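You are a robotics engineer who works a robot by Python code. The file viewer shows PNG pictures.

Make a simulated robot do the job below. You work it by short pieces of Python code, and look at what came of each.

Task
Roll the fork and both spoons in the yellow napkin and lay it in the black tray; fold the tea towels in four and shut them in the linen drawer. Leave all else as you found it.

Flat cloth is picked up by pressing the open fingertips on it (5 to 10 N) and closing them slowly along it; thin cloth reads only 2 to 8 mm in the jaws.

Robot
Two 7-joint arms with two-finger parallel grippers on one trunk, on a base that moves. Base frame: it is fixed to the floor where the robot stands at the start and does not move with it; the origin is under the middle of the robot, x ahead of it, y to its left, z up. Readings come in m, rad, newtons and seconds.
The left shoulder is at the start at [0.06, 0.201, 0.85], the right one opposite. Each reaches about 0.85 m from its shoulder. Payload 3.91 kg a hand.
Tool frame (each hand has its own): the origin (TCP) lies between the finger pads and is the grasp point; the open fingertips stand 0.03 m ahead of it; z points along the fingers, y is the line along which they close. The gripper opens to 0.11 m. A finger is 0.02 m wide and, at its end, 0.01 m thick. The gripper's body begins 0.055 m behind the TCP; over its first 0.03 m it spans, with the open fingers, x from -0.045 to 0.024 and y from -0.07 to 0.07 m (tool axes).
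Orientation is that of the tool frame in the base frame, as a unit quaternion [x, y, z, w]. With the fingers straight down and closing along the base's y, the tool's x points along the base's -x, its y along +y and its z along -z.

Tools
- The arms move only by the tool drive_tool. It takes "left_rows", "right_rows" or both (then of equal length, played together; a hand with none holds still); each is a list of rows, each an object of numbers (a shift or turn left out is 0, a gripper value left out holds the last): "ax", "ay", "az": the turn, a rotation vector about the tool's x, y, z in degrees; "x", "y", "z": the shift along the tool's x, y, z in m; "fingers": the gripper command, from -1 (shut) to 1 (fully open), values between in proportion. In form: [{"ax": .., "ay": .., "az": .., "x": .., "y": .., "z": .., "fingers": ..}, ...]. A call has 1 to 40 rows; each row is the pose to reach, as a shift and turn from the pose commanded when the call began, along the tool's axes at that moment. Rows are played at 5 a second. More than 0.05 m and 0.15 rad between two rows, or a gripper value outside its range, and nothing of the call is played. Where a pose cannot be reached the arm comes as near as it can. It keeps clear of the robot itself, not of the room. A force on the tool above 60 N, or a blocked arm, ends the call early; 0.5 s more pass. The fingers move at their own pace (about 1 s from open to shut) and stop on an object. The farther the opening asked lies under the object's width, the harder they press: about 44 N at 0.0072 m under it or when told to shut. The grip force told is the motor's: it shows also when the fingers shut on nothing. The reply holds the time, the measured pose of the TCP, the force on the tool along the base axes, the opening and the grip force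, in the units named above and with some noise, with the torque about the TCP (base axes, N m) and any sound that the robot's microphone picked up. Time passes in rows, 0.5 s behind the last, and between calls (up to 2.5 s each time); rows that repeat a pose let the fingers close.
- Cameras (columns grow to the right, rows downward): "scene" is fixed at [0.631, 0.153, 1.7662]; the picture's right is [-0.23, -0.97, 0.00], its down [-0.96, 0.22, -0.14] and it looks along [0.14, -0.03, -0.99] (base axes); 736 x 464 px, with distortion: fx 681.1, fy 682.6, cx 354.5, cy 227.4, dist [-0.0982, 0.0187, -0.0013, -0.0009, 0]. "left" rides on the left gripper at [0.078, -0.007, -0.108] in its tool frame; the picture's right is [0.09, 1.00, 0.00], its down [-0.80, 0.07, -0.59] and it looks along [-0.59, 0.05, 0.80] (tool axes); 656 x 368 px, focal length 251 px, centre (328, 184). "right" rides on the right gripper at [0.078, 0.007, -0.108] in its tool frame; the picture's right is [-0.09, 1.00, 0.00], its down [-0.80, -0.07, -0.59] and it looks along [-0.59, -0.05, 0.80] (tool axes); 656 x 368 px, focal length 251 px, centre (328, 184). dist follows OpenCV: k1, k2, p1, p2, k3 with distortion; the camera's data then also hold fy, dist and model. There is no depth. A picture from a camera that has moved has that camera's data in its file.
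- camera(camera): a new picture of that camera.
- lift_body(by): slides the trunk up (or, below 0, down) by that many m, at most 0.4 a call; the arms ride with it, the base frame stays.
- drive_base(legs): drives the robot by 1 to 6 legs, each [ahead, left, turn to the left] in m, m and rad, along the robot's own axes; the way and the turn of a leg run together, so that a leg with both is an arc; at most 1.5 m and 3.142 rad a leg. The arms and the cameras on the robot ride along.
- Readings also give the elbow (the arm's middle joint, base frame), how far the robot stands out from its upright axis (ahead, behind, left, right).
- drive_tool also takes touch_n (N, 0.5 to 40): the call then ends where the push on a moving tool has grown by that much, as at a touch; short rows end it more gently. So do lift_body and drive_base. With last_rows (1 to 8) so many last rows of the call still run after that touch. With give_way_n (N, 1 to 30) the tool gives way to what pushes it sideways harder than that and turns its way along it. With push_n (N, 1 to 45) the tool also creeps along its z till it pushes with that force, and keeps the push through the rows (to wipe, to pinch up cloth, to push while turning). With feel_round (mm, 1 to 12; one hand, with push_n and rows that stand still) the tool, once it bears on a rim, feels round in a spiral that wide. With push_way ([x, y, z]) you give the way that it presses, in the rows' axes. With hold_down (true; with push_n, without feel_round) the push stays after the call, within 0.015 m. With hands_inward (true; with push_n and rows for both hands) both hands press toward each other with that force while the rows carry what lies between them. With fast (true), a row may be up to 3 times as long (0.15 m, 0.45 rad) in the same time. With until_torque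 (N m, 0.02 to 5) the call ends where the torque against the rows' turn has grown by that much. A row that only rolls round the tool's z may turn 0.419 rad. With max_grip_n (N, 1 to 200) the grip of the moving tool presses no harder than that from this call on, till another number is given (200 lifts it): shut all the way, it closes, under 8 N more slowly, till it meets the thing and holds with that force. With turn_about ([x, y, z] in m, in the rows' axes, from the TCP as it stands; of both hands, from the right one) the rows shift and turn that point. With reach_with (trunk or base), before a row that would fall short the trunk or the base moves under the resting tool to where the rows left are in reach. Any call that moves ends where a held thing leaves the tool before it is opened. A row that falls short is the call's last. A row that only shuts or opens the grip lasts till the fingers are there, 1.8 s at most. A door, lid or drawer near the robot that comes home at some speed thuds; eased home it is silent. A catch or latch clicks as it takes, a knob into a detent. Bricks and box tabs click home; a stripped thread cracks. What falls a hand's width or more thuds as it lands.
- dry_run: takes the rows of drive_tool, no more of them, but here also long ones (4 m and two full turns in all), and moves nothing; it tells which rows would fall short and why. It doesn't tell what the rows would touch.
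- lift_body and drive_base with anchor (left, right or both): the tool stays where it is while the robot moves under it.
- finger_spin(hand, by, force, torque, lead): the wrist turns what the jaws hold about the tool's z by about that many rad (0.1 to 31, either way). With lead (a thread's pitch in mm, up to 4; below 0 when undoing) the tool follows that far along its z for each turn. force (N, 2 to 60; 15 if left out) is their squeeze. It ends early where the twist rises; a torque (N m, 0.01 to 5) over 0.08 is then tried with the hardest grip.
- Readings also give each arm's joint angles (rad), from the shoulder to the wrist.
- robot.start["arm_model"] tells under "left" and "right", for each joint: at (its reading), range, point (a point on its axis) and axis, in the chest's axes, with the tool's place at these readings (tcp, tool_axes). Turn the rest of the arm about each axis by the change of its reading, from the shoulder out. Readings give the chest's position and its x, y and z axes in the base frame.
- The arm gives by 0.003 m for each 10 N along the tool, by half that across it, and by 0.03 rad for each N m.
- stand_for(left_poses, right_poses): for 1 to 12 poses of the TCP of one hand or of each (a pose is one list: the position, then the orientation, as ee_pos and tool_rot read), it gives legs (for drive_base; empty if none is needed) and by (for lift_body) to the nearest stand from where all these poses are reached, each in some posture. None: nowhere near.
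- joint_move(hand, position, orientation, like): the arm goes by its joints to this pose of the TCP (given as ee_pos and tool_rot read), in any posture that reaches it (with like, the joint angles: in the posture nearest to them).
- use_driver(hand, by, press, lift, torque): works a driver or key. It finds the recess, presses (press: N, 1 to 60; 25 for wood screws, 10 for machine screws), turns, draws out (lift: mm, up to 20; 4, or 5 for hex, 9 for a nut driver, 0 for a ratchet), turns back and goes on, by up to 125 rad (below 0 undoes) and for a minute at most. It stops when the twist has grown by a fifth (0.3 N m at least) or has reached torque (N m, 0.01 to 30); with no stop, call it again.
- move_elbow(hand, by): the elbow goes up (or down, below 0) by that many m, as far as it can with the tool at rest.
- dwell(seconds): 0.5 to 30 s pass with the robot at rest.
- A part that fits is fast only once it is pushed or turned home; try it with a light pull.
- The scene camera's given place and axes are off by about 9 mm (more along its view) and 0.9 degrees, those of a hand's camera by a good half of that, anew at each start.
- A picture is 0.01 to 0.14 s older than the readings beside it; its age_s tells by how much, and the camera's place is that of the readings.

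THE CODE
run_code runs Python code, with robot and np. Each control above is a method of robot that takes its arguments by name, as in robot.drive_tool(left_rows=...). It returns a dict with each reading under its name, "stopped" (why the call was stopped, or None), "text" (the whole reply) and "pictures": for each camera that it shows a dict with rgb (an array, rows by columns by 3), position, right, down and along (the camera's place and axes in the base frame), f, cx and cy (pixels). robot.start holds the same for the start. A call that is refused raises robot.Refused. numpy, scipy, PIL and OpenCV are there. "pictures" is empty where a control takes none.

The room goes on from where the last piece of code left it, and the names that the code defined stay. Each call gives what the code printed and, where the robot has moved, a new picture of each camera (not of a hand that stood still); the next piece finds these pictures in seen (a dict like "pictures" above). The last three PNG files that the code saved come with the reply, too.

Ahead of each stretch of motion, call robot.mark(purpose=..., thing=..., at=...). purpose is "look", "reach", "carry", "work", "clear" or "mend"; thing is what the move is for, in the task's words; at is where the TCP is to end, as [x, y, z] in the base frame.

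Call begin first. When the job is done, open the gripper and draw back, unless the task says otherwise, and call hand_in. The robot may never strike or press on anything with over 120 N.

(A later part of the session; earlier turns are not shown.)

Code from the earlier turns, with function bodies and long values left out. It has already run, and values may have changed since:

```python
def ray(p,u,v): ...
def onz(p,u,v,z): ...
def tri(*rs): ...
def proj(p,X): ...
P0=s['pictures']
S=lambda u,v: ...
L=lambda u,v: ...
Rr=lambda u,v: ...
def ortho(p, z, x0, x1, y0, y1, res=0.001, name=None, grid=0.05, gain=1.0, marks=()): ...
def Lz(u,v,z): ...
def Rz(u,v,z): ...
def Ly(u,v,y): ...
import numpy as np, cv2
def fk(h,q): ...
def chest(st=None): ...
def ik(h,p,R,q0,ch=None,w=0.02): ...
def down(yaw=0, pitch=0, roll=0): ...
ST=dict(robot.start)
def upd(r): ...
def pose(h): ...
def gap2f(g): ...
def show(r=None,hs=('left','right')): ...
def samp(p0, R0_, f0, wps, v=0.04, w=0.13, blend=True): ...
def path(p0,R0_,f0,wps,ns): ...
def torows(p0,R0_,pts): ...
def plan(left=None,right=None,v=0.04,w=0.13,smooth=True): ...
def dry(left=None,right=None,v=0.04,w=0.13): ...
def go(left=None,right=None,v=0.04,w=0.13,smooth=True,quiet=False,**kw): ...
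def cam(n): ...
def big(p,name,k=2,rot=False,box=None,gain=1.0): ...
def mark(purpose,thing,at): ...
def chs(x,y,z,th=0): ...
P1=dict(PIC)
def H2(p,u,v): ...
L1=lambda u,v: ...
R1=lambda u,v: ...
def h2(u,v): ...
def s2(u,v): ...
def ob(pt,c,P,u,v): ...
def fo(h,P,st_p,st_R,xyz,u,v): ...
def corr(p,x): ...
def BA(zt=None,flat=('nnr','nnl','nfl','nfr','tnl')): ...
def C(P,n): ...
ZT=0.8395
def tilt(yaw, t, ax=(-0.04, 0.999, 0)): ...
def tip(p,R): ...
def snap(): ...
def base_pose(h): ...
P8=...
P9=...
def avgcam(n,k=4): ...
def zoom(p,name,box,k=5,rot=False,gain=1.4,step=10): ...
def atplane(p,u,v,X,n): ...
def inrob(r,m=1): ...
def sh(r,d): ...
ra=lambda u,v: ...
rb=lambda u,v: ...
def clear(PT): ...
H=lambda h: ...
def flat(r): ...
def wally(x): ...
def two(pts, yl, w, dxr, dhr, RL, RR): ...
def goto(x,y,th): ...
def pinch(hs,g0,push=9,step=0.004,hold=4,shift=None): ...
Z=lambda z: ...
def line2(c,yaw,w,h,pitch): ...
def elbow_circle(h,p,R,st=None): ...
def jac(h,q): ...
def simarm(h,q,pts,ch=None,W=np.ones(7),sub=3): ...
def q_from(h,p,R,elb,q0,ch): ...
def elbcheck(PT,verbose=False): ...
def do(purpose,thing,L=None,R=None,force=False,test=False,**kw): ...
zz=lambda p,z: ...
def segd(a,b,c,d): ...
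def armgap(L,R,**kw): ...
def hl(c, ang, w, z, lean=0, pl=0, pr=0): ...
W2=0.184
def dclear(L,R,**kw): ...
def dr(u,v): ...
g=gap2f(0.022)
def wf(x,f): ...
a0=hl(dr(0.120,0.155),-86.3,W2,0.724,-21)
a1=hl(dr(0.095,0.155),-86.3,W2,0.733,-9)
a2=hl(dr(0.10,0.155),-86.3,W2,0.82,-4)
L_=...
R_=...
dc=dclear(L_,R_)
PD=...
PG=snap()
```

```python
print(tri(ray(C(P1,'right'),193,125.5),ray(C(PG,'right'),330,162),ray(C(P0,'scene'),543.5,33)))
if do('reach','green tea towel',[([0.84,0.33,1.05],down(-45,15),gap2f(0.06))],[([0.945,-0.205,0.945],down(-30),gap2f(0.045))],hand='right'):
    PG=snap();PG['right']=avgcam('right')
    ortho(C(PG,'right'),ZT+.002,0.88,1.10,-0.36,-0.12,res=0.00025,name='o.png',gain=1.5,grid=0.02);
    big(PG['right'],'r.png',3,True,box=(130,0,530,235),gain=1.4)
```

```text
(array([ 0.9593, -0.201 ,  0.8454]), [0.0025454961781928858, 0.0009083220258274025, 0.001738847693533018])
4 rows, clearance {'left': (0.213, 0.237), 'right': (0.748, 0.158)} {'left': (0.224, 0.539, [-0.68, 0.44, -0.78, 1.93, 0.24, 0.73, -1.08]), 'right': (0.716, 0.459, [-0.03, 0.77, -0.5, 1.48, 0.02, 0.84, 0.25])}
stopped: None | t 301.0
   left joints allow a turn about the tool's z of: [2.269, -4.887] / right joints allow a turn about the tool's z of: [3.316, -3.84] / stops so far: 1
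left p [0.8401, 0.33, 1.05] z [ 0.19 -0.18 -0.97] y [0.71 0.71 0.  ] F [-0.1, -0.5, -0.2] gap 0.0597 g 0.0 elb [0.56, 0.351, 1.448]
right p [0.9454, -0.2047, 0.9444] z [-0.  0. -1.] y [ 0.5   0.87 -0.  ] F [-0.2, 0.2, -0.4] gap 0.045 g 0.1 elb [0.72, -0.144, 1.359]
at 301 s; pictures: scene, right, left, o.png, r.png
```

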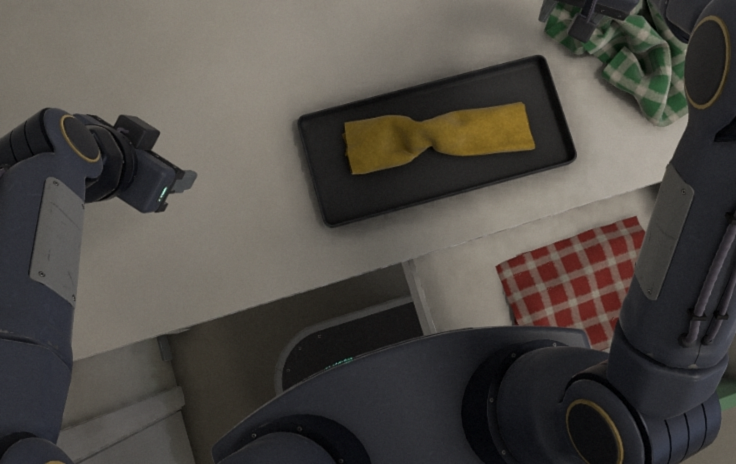

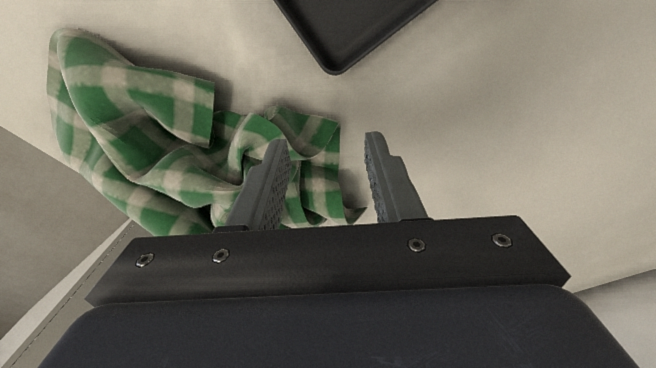

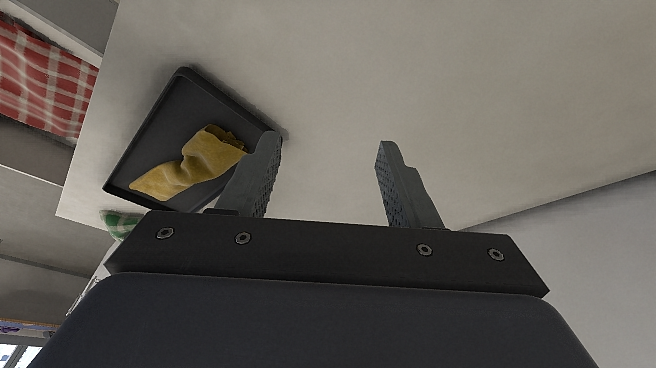

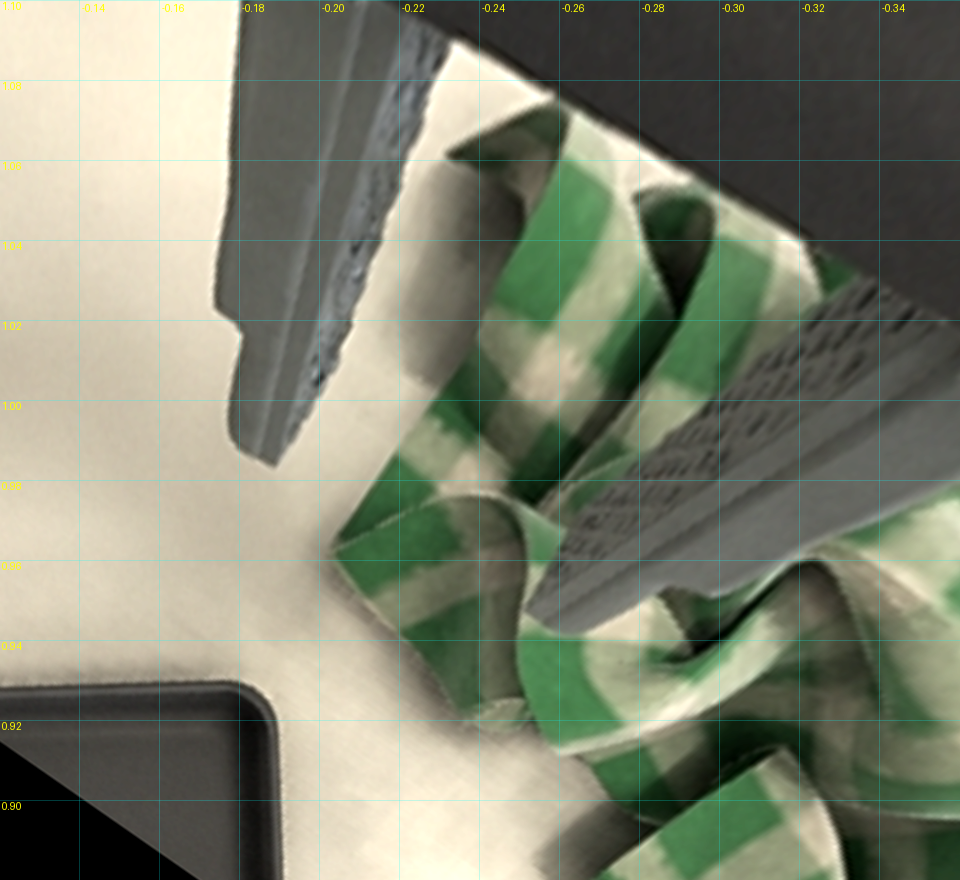

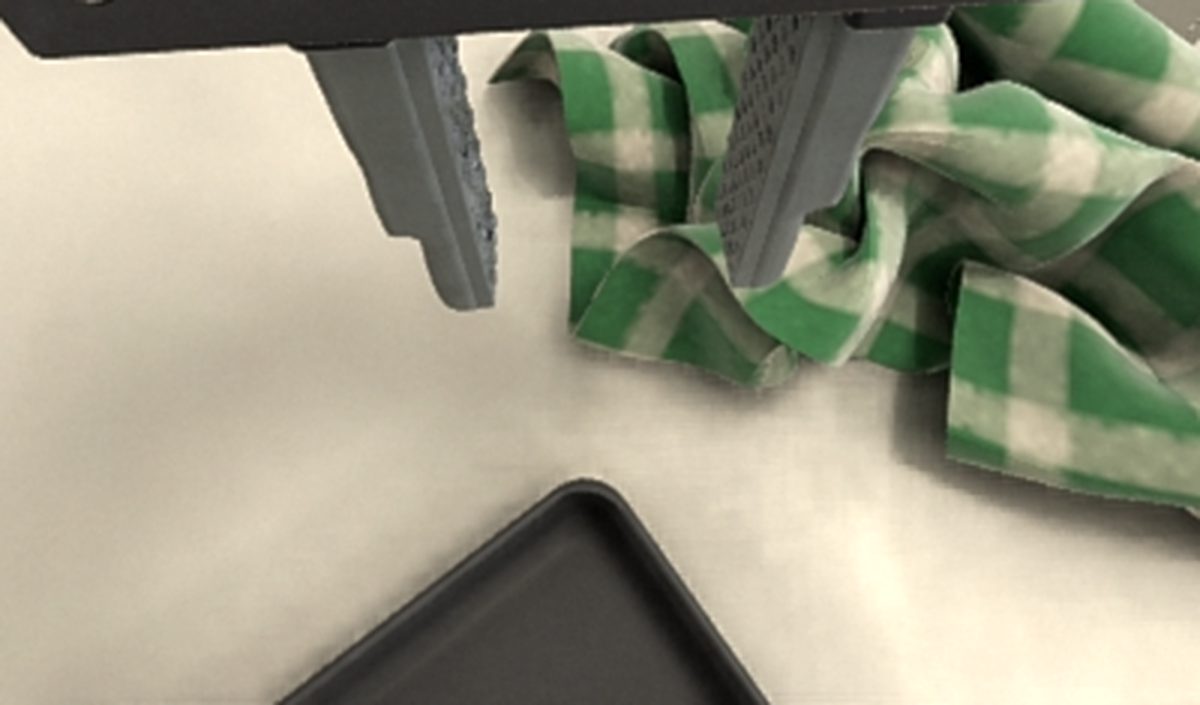

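```python
PG=snap()
import inspect
big(PG['scene'],'s.png',2)
big(PG['right'],'r.png',2)
```

```text
at 301 s; pictures: s.png, r.png
```

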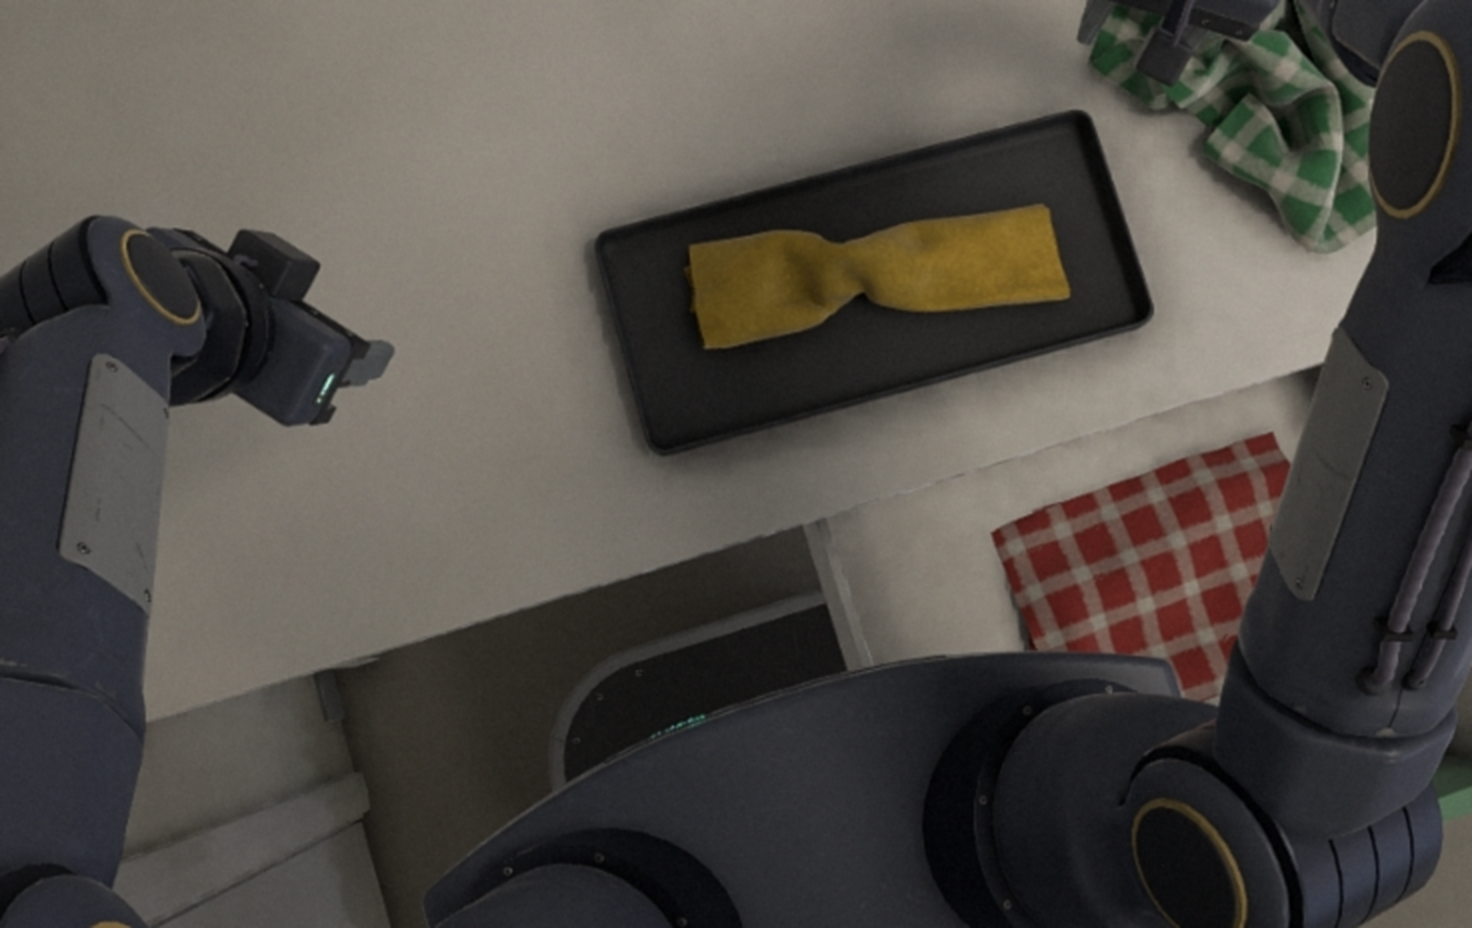

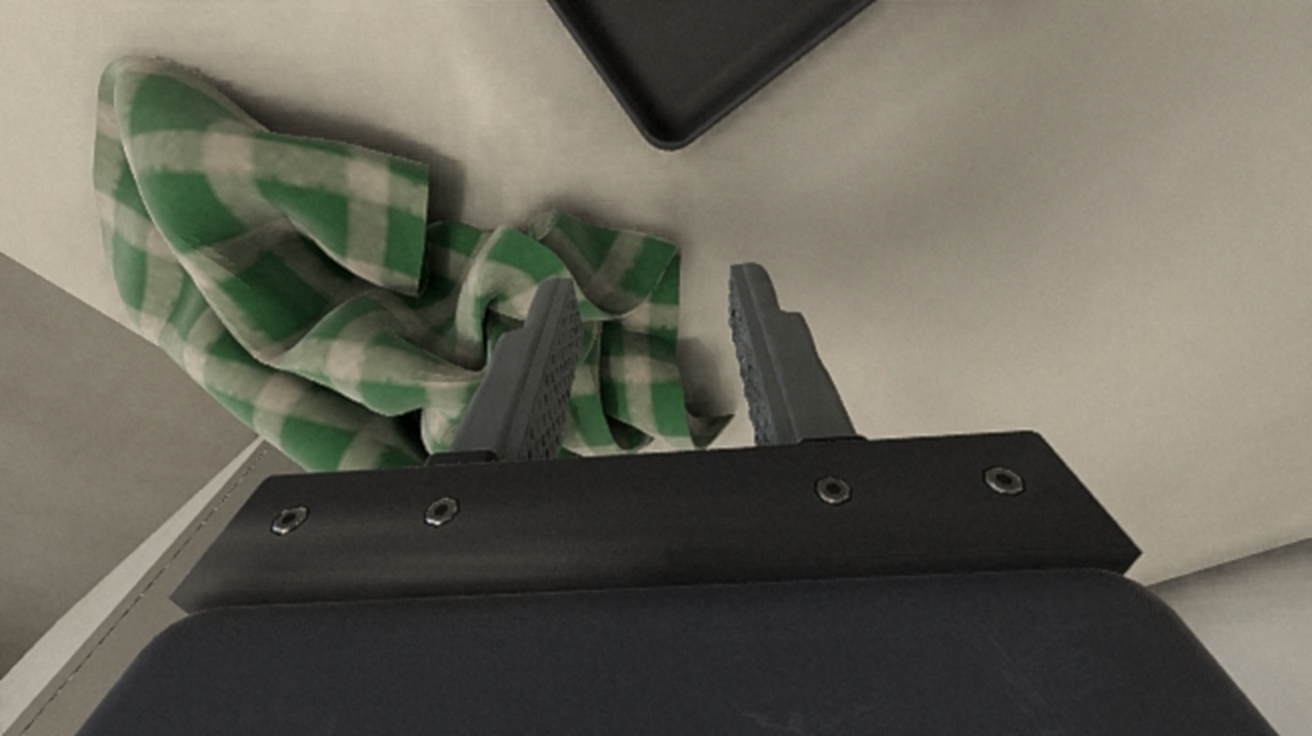

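```python
Ps=[snap() for i in range(4)]
def avg(Ps,n):
    p=dict(C(Ps[0],n));p['rgb']=np.mean([P[n]['rgb'] for P in Ps],0).astype('u1');return p
cr=avg(Ps,'right');cs=avg(Ps,'scene');cl=avg(Ps,'left')
zoom(cr,'r.png',(110,40,260,170),8,gain=1.6)
zoom(cs,'s.png',(580,20,700,135),9,gain=1.8)
big(cl,'l.png',2)
```

```text
at 301 s; pictures: r.png, s.png, l.png
```

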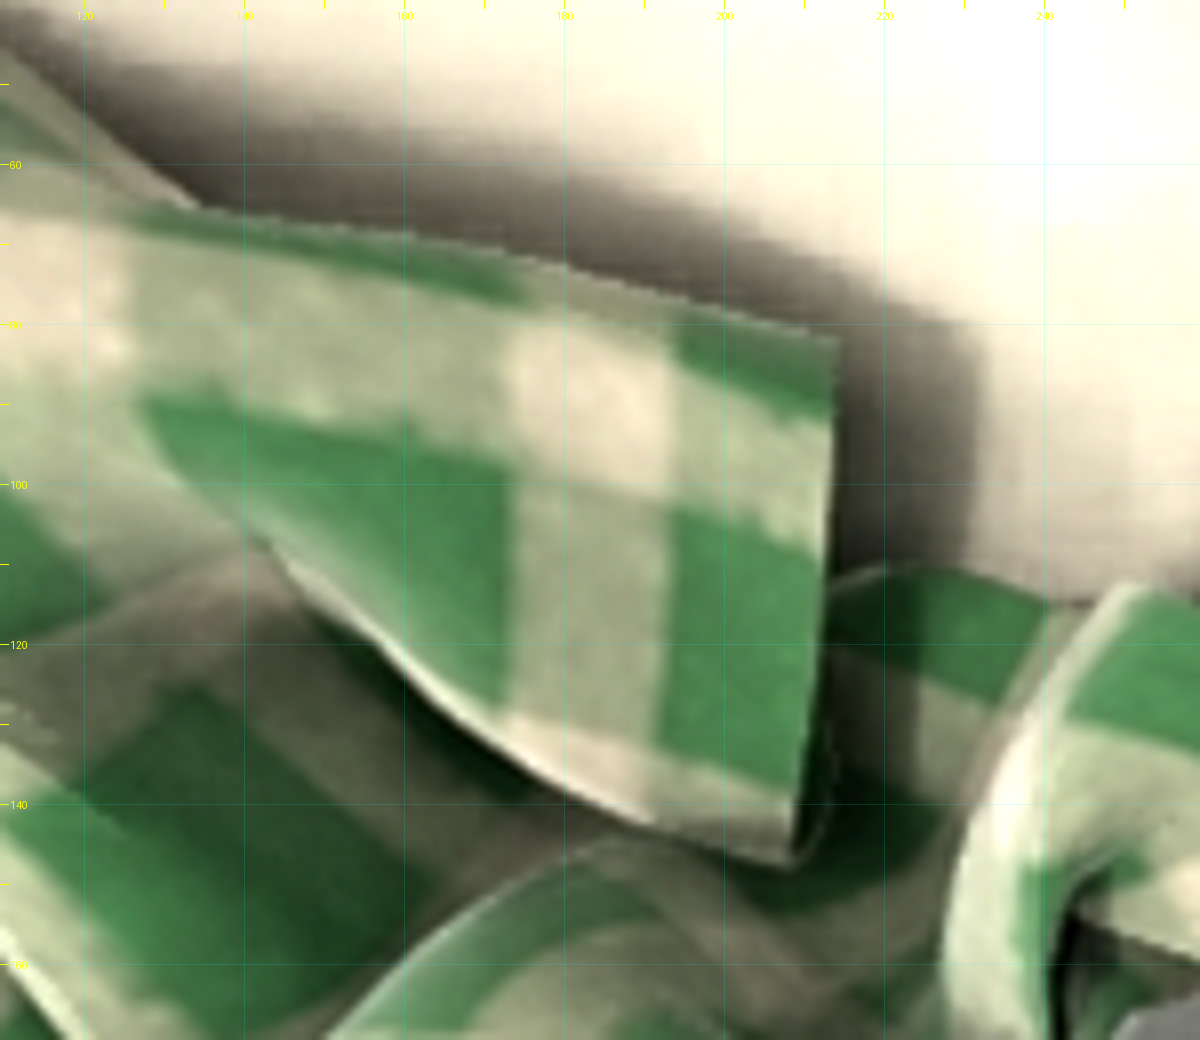

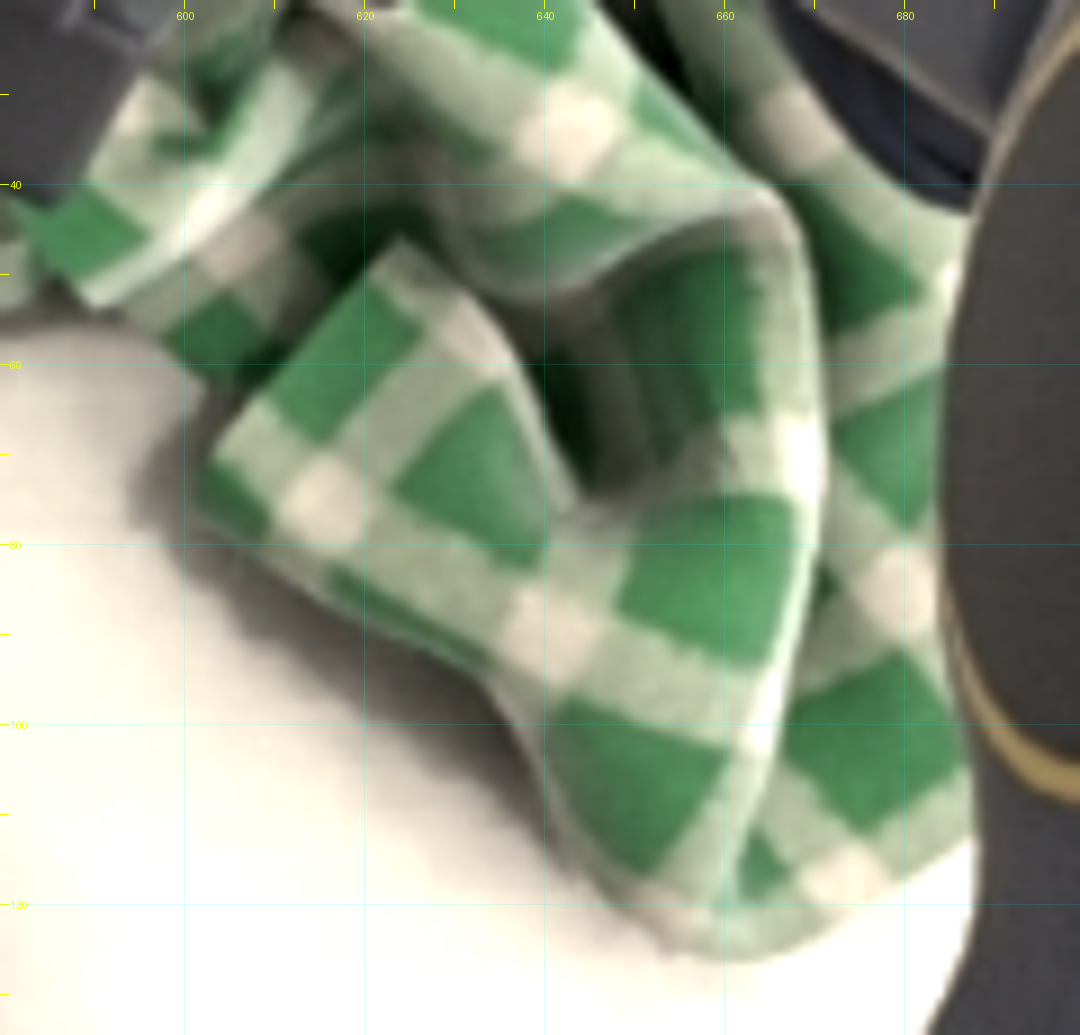

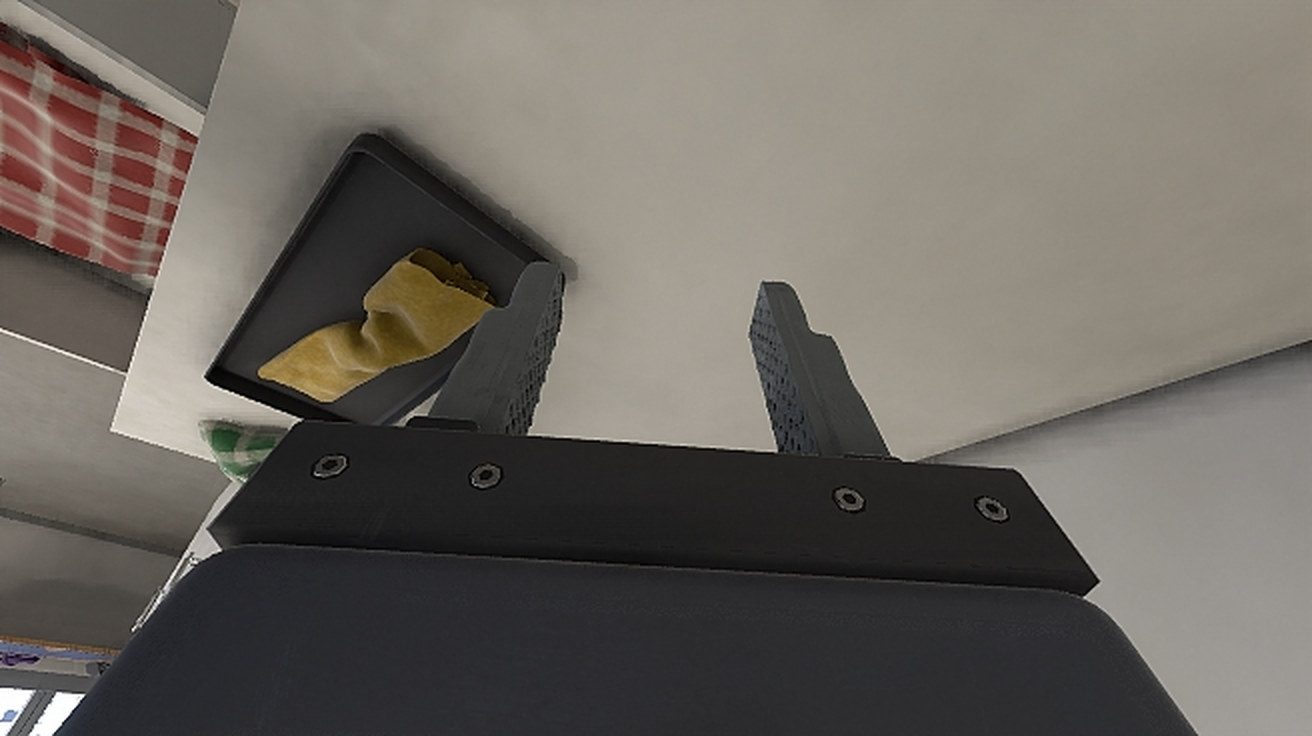

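```python
for n,a,b in [('tip',(214.5,82),(601,75.5)),('foldend',(208.5,147.5),(624,46)),('white',(183,90),(615,75)),('edge',(134,65),(633,96)),('white2',(181,137),(632,56)),('white3',(114,75),(640,90)),('gcorner',(173,97),(623,74))]:
    print(n,tri(ray(cr,*a),ray(cs,*b)))
ortho(cr,0.86,0.76,1.10,-0.48,-0.16,0.0004,'o.png',gain=1.4)
print(pose('right'),ST['right_joint angles'])
```

```text
tip (array([ 0.878 , -0.2632,  0.8459]), [0.00060601849397799, 0.0006060184939778738])
foldend (array([ 0.9116, -0.3069,  0.8526]), [0.0002817814740667643, 0.000281781474066964])
white (array([ 0.8694, -0.275 ,  0.8656]), [0.00028939956954377447, 0.00028939956954377713])
edge (array([ 0.8373, -0.2973,  0.8529]), [6.853973733056358e-05, 6.853973733056557e-05])
white2 (array([ 0.891 , -0.3073,  0.8658]), [0.00042745171963675657, 0.0004274517196367677])
white3 (array([ 0.8385, -0.2988,  0.8744]), [0.00014854157804699482, 0.00014854157804701395])
gcorner (array([ 0.8684, -0.2868,  0.8642]), [0.0003148364771427745, 0.0003148364771428558])
(array([ 0.9454, -0.2047,  0.9444]), array([[-0.8678,  0.4969, -0.0039],
       [ 0.4969,  0.8678,  0.001 ],
       [ 0.0039, -0.001 , -1.    ]])) [-0.026, 0.766, -0.499, 1.484, 0.014, 0.84, 0.251]
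at 301 s; pictures: o.png
```

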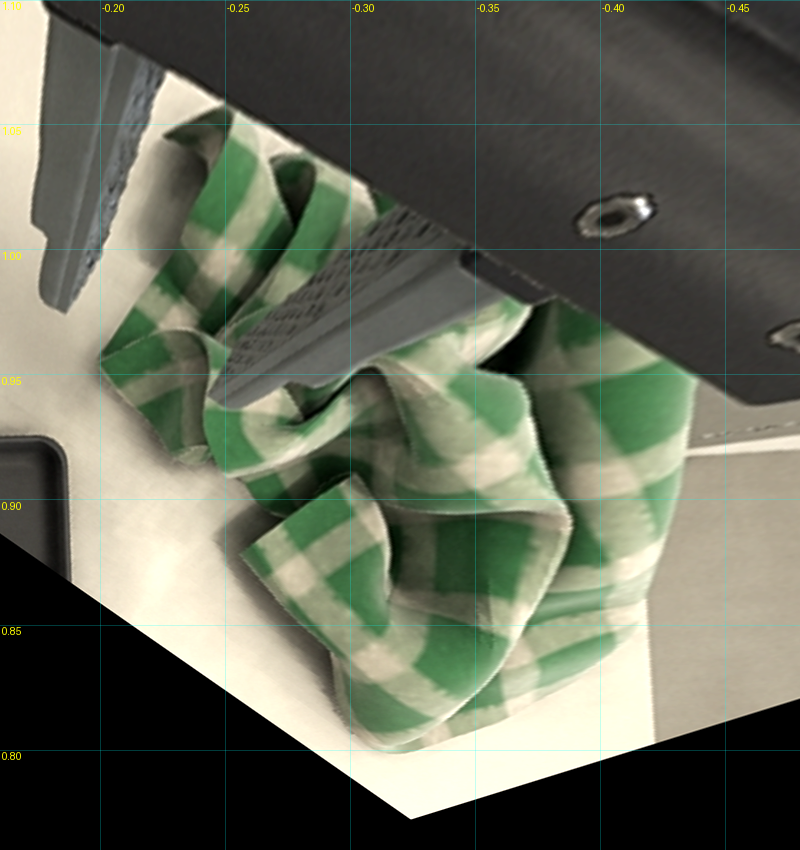

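```python
zoom(cr,'r.png',(255,95,385,235),8,gain=1.5)
print(cr['position'])
for n,a in [('tip',(367,208)),('archtop',(349,224)),('valley',(326,220)),('arch2',(305,224)),('left',(340,175))]:
    print(n,[onz(cr,*a,z).round(3) for z in (0.845,0.86,0.88)])
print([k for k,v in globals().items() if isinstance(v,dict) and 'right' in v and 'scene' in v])
```

```text
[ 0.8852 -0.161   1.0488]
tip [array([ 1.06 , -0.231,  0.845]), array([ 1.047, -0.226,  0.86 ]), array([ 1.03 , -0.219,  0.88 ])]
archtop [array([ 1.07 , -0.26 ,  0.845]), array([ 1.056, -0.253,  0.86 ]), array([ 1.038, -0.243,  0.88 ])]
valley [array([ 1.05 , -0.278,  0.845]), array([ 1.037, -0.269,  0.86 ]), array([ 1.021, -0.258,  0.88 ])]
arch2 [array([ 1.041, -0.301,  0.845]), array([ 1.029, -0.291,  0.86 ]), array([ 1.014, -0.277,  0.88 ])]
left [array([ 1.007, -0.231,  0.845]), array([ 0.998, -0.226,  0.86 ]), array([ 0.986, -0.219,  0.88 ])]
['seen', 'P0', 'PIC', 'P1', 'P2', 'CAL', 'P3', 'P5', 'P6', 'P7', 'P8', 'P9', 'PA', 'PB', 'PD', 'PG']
at 301 s; pictures: r.png
```

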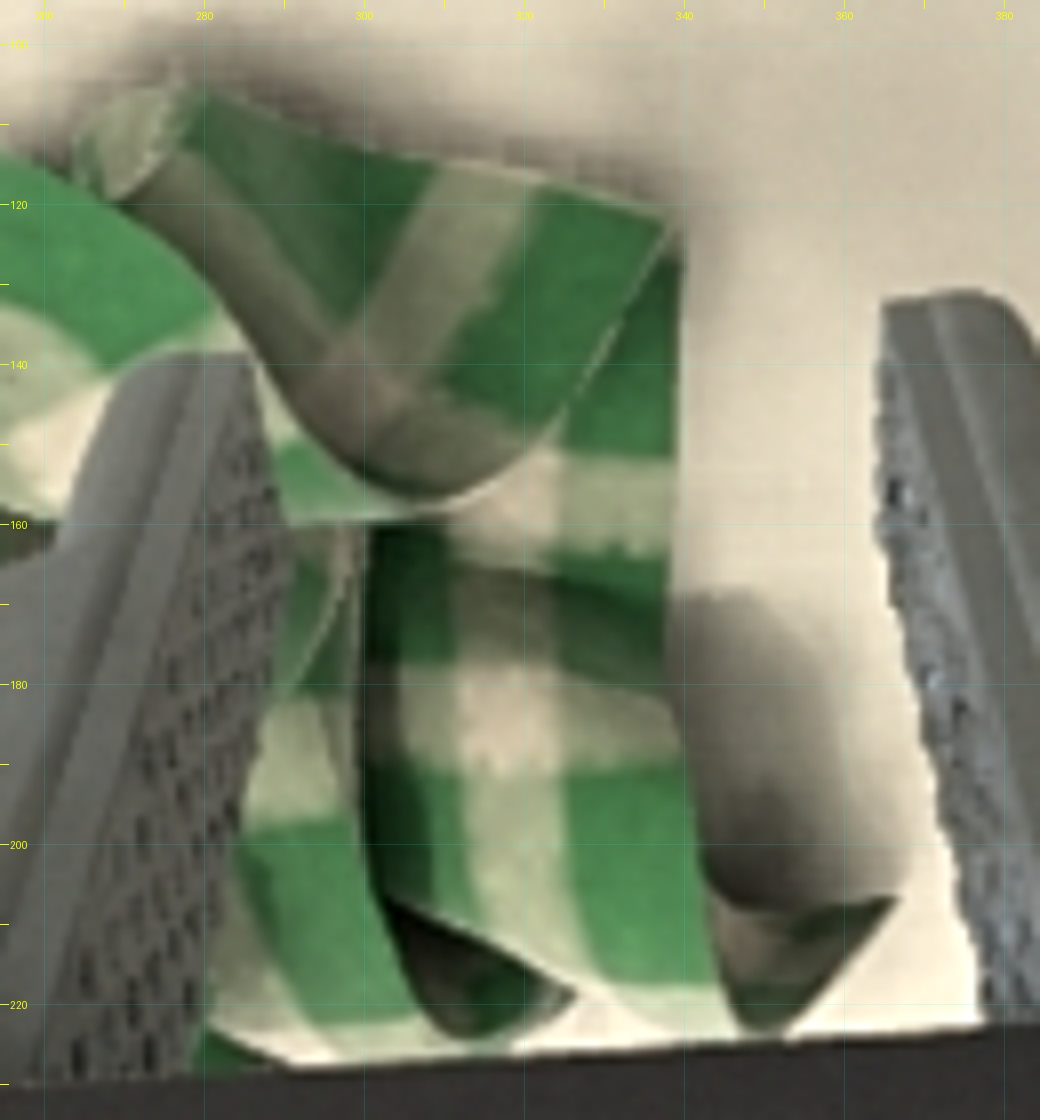

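```python
R1=down(55)
r=do('reach','green tea towel',R=[([1.035,-0.255,0.94],R1,gap2f(0.055))])
Ps=[snap() for i in range(3)];cr2=avg(Ps,'right')
big(cr2,'r.png',2,rot=True,gain=1.3)
ortho(cr2,0.86,0.93,1.15,-0.40,-0.16,0.0003,'o.png',gain=1.4)
```

```text
12 rows, clearance {'right': (0.791, 0.153)} {'right': (0.731, 0.381, [0.29, 0.97, -0.13, 0.94, -0.25, 1.12, -1.15])}
stopped: None | t 304.0
   right joints allow a turn about the tool's z of: [4.538, -2.094] / stops so far: 1
right p [1.0341, -0.2561, 0.941] z [ 0.01  0.   -1.  ] y [-0.82  0.57 -0.  ] F [-0.1, -0.2, -0.3] gap 0.055 g 0.0 elb [0.754, -0.205, 1.284]
at 304 s; pictures: scene, right, r.png, o.png
```

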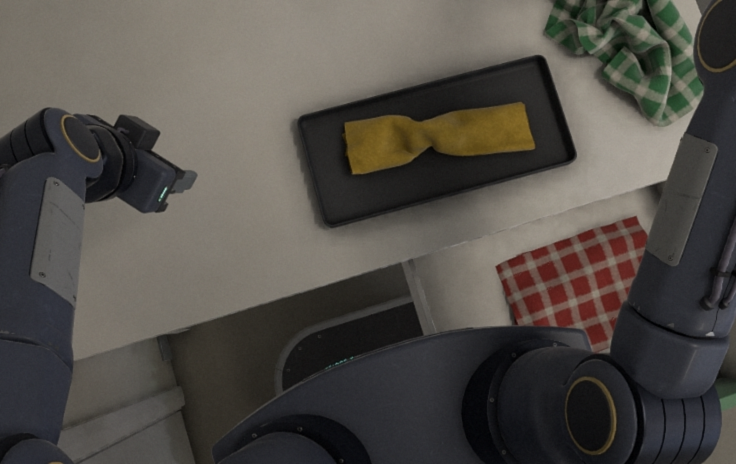

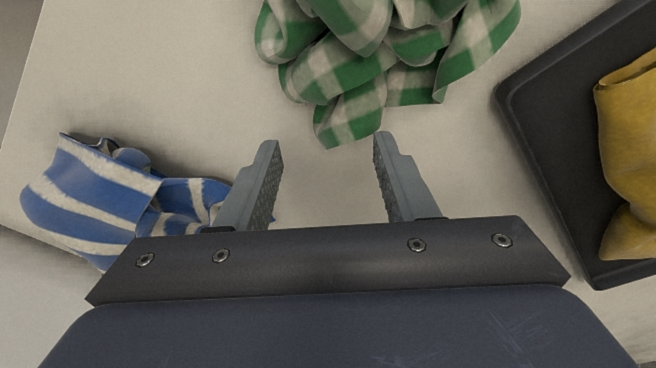

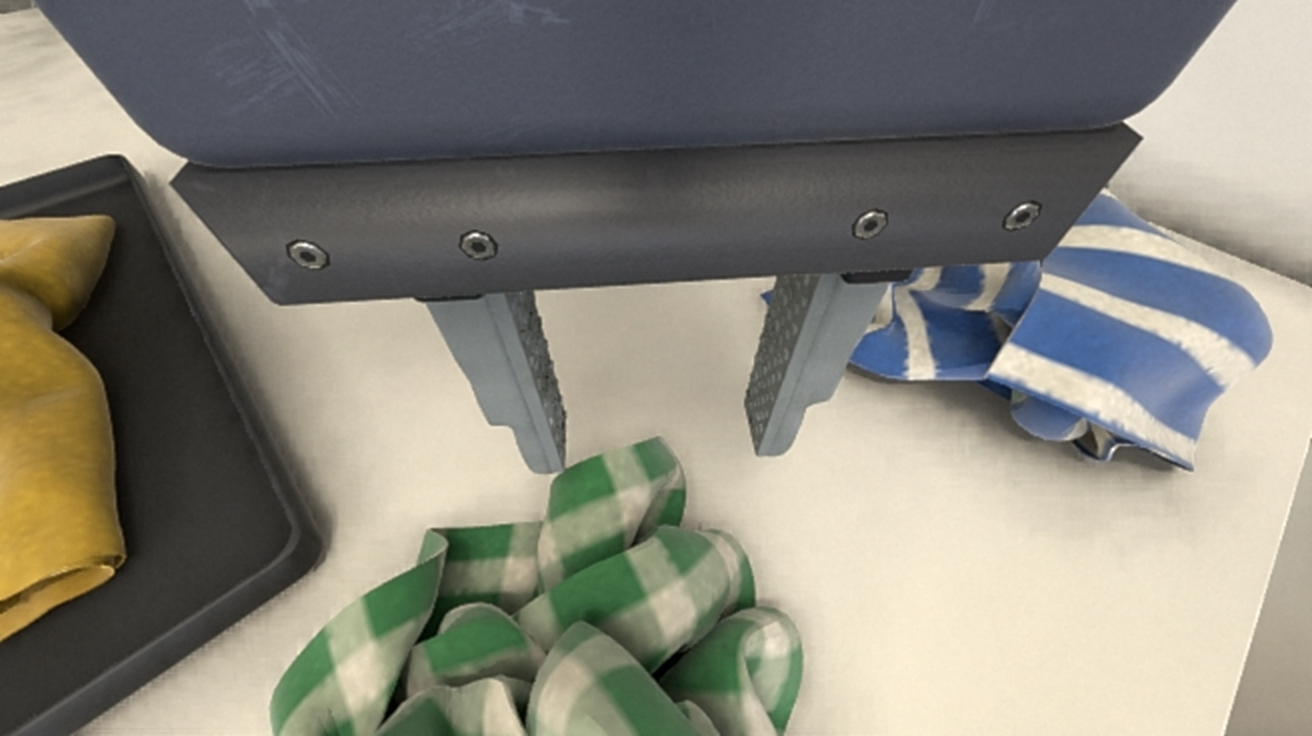

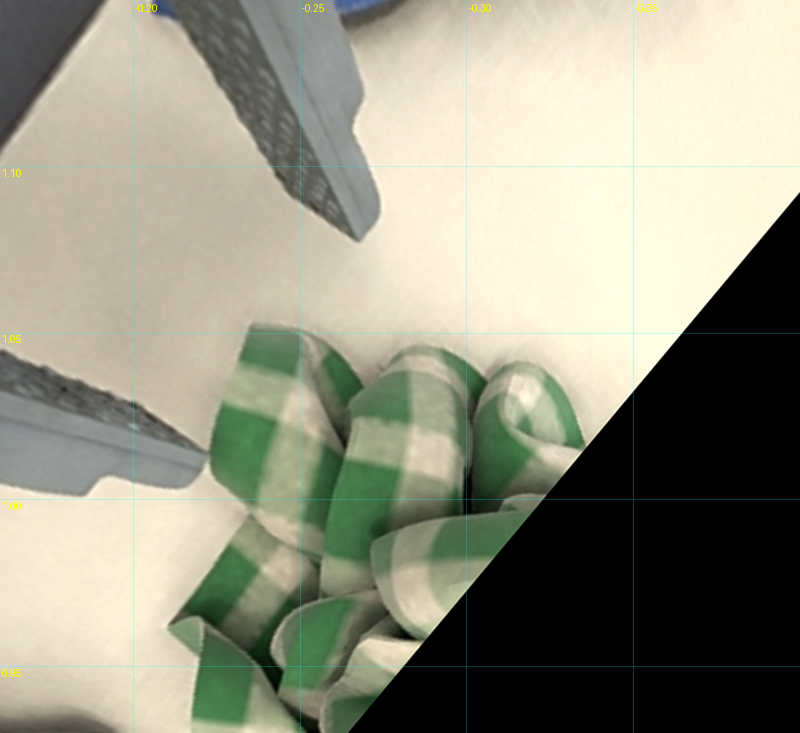

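```python
zoom(cr2,'r.png',(270,50,450,165),7,gain=1.4)
for n,a,b in [('s1',(339,158),(396,106.5)),('s2',(340,186),(384,100)),('s3',(346,221),(348.5,143)),('tip',(367,207),(326,149)),('w3',(335,221),(340,131)),('w2',(318,184),(372,85))]:
    print(n,tri(ray(cr,*a),ray(cr2,*b)))
```

```text
s1 (array([ 0.9899, -0.2218,  0.8442]), [0.0007845201272510895, 0.0007845201272510541])
s2 (array([ 0.999 , -0.2353,  0.8634]), [0.007753064755273094, 0.007753064755273079])
s3 (array([ 1.0276, -0.2401,  0.8863]), [1.8494224265637232e-05, 1.8494224265868462e-05])
tip (array([ 1.0575, -0.2297,  0.8464]), [0.0002201838614462902, 0.0002201838614463713])
w3 (array([ 1.0266, -0.2502,  0.8821]), [0.0010944243333838154, 0.0010944243333839085])
w2 (array([ 0.9957, -0.2513,  0.8554]), [0.0018174905103966773, 0.0018174905103965453])
at 304 s; pictures: r.png
```

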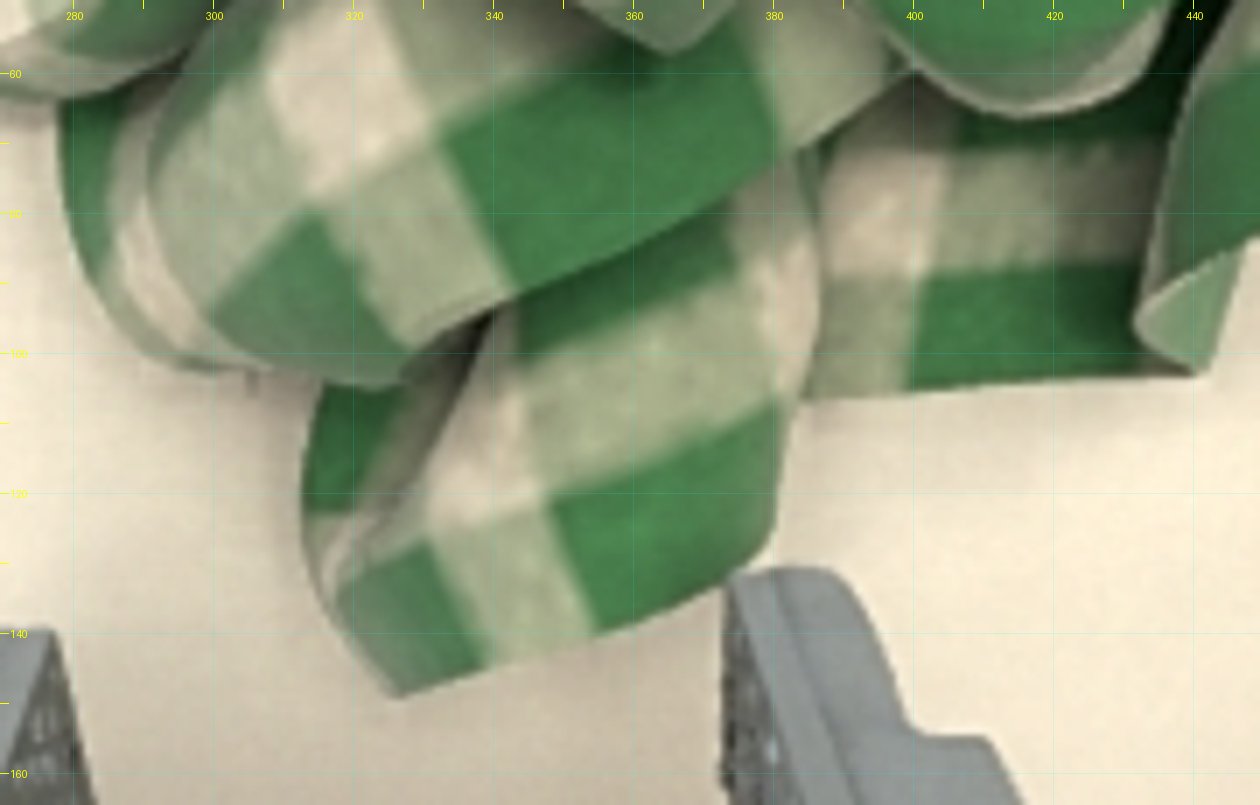

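```python
R1=down(82)
r=do('reach','green tea towel',R=[([1.048,-0.251,0.922],R1,gap2f(0.05)),([1.048,-0.251,H(0.005)],R1,gap2f(0.05))],v=0.025)
if r:
    mark('work','green tea towel',[1.048,-0.251,H(0.002)])
    pinch(['right'],0.05)
    P=snap();big(P['right'],'r.png',2,rot=True,gain=1.4)
```

```text
6 rows, clearance {'right': (0.84, 0.088)} {'right': (0.791, 0.33, [0.35, 1.12, -0.03, 0.85, -0.34, 1.07, -1.58])}
stopped: None | t 305.7
   right joints allow a turn about the tool's z of: [5.061, -1.571] / stops so far: 1
right p [1.0485, -0.2509, 0.8743] z [-0.01  0.   -1.  ] y [-0.99  0.14  0.01] F [0.0, 0.1, -0.4] gap 0.049 g 0.1 elb [0.776, -0.211, 1.23]
stopped: None | t 315.7
   right joints allow a turn about the tool's z of: [5.061, -1.571] / stops so far: 1
right p [1.0491, -0.2507, 0.8724] z [ 0.   -0.01 -1.  ] y [-0.99  0.14 -0.  ] F [-1.2, 0.6, 9.4] gap 0.003 g 16.3 elb [0.777, -0.21, 1.23]
at 316 s; pictures: scene, right, r.png
```

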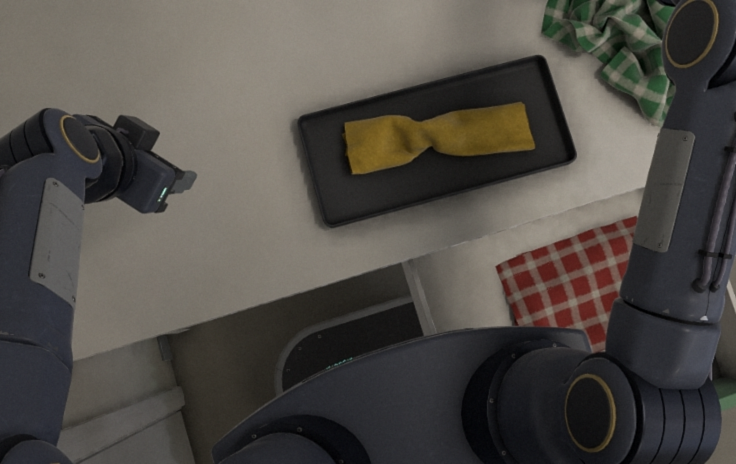

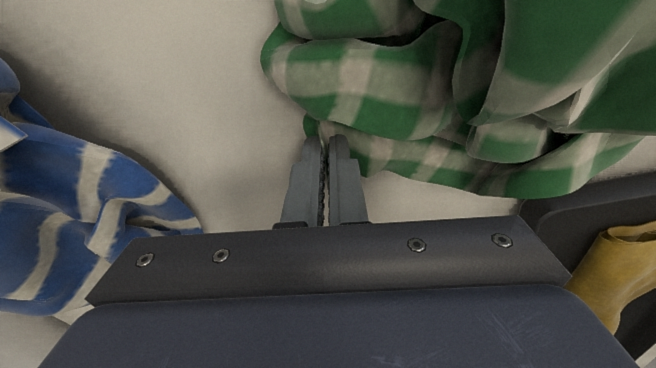

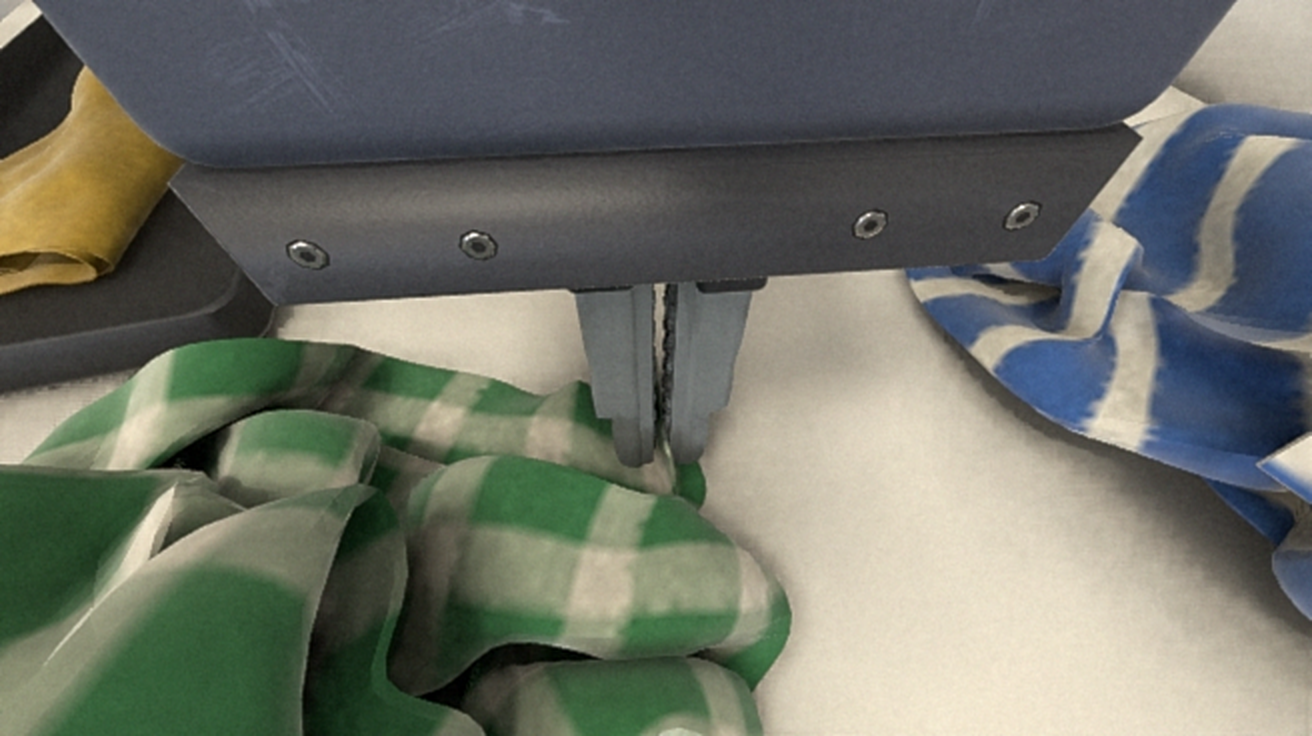

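```python
Rw=[([1.045,-0.255,0.96],down(78,5),-1),([1.03,-0.26,1.15],down(55,28),-1),([1.02,-0.22,1.36],down(30,55),-1),([1.02,-0.10,1.46],down(20,68),-1),([1.03,0.07,1.48],down(20,70),-1)]
Lw=[([0.86,0.34,1.07],down(-48,22),0.),([0.93,0.33,1.15],down(-66,60),0.)]
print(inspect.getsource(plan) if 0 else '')
do('carry','green tea towel',L=Lw,R=Rw,hand='right',test=True)
print(armgap(Lw,Rw))
```

```text
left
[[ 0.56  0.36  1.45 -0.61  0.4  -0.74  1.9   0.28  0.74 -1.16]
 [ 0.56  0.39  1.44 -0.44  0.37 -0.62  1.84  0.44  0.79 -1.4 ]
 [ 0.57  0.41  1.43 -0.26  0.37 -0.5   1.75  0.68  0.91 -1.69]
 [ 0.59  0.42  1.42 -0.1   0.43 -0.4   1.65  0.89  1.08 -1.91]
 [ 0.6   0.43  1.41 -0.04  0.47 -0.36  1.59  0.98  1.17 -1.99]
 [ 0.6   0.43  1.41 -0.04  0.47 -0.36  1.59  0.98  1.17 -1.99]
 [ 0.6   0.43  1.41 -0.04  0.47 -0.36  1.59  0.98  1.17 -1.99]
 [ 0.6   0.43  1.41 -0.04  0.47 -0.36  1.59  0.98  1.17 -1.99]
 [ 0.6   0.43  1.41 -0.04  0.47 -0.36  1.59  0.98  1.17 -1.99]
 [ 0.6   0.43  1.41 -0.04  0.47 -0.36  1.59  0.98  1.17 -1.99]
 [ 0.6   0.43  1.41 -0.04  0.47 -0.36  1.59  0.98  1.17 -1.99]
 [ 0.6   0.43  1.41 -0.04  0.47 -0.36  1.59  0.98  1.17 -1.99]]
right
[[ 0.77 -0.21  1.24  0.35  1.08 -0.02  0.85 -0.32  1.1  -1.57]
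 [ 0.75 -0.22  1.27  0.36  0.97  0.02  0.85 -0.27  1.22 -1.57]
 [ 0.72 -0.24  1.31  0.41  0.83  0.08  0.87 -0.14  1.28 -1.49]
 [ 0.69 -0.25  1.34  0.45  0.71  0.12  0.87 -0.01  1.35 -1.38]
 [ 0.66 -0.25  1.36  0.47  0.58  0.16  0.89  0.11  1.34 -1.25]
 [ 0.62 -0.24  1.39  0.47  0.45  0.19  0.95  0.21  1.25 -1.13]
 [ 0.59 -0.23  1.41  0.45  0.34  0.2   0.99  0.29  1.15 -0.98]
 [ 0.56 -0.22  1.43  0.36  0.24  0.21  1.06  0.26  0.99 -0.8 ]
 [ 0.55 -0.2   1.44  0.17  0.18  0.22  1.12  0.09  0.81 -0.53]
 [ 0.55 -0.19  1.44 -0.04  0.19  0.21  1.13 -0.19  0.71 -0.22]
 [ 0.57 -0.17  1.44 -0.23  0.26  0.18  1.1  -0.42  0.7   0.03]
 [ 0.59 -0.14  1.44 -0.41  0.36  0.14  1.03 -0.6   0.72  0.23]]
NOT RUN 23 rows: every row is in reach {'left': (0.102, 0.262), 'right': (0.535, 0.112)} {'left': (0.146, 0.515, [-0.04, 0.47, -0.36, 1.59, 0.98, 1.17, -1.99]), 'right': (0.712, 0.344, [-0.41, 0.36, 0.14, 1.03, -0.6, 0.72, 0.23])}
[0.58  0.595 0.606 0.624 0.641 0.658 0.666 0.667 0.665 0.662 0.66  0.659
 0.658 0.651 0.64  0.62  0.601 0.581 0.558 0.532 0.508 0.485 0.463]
at 316 s; pictures: scene
```

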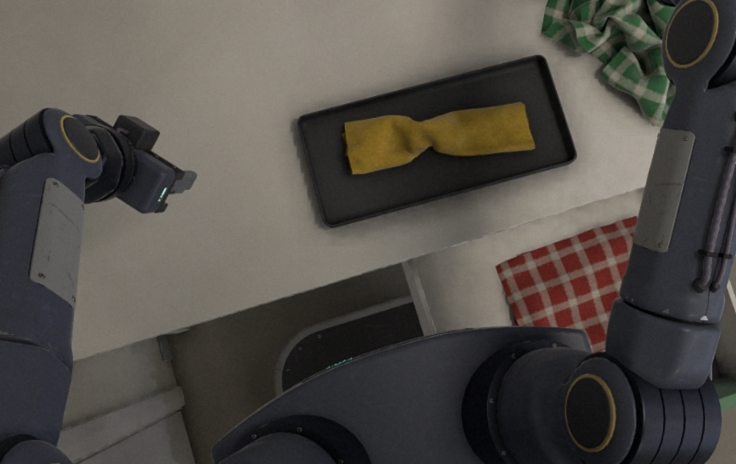

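```python
r=do('carry','green tea towel',L=Lw,R=Rw,hand='right')
P=snap();big(P['left'],'l.png',2,rot=True,gain=1.4);big(P['right'],'r.png',2,rot=True,gain=1.4)
```

```text
23 rows, clearance {'left': (0.102, 0.262), 'right': (0.535, 0.112)} {'left': (0.146, 0.515, [-0.04, 0.47, -0.36, 1.59, 0.98, 1.17, -1.99]), 'right': (0.712, 0.344, [-0.41, 0.36, 0.14, 1.03, -0.6, 0.72, 0.23])}
stopped: None | t 321.5
   left joints allow a turn about the tool's z of: [1.047, -5.061] / right joints allow a turn about the tool's z of: [2.967, -3.316] / stops so far: 1
left p [0.9299, 0.3293, 1.1486] z [ 0.35 -0.79 -0.5 ] y [0.91 0.4  0.  ] F [0.5, -1.3, -0.6] gap 0.0568 g 0.1 elb [0.597, 0.426, 1.415]
right p [1.0311, 0.0664, 1.4814] z [ 0.88  0.33 -0.34] y [-0.35  0.94  0.01] F [-2.8, -2.4, -2.1] gap 0.0027 g 15.6 elb [0.591, -0.141, 1.442]
at 322 s; pictures: scene, right, left, l.png, r.png
```

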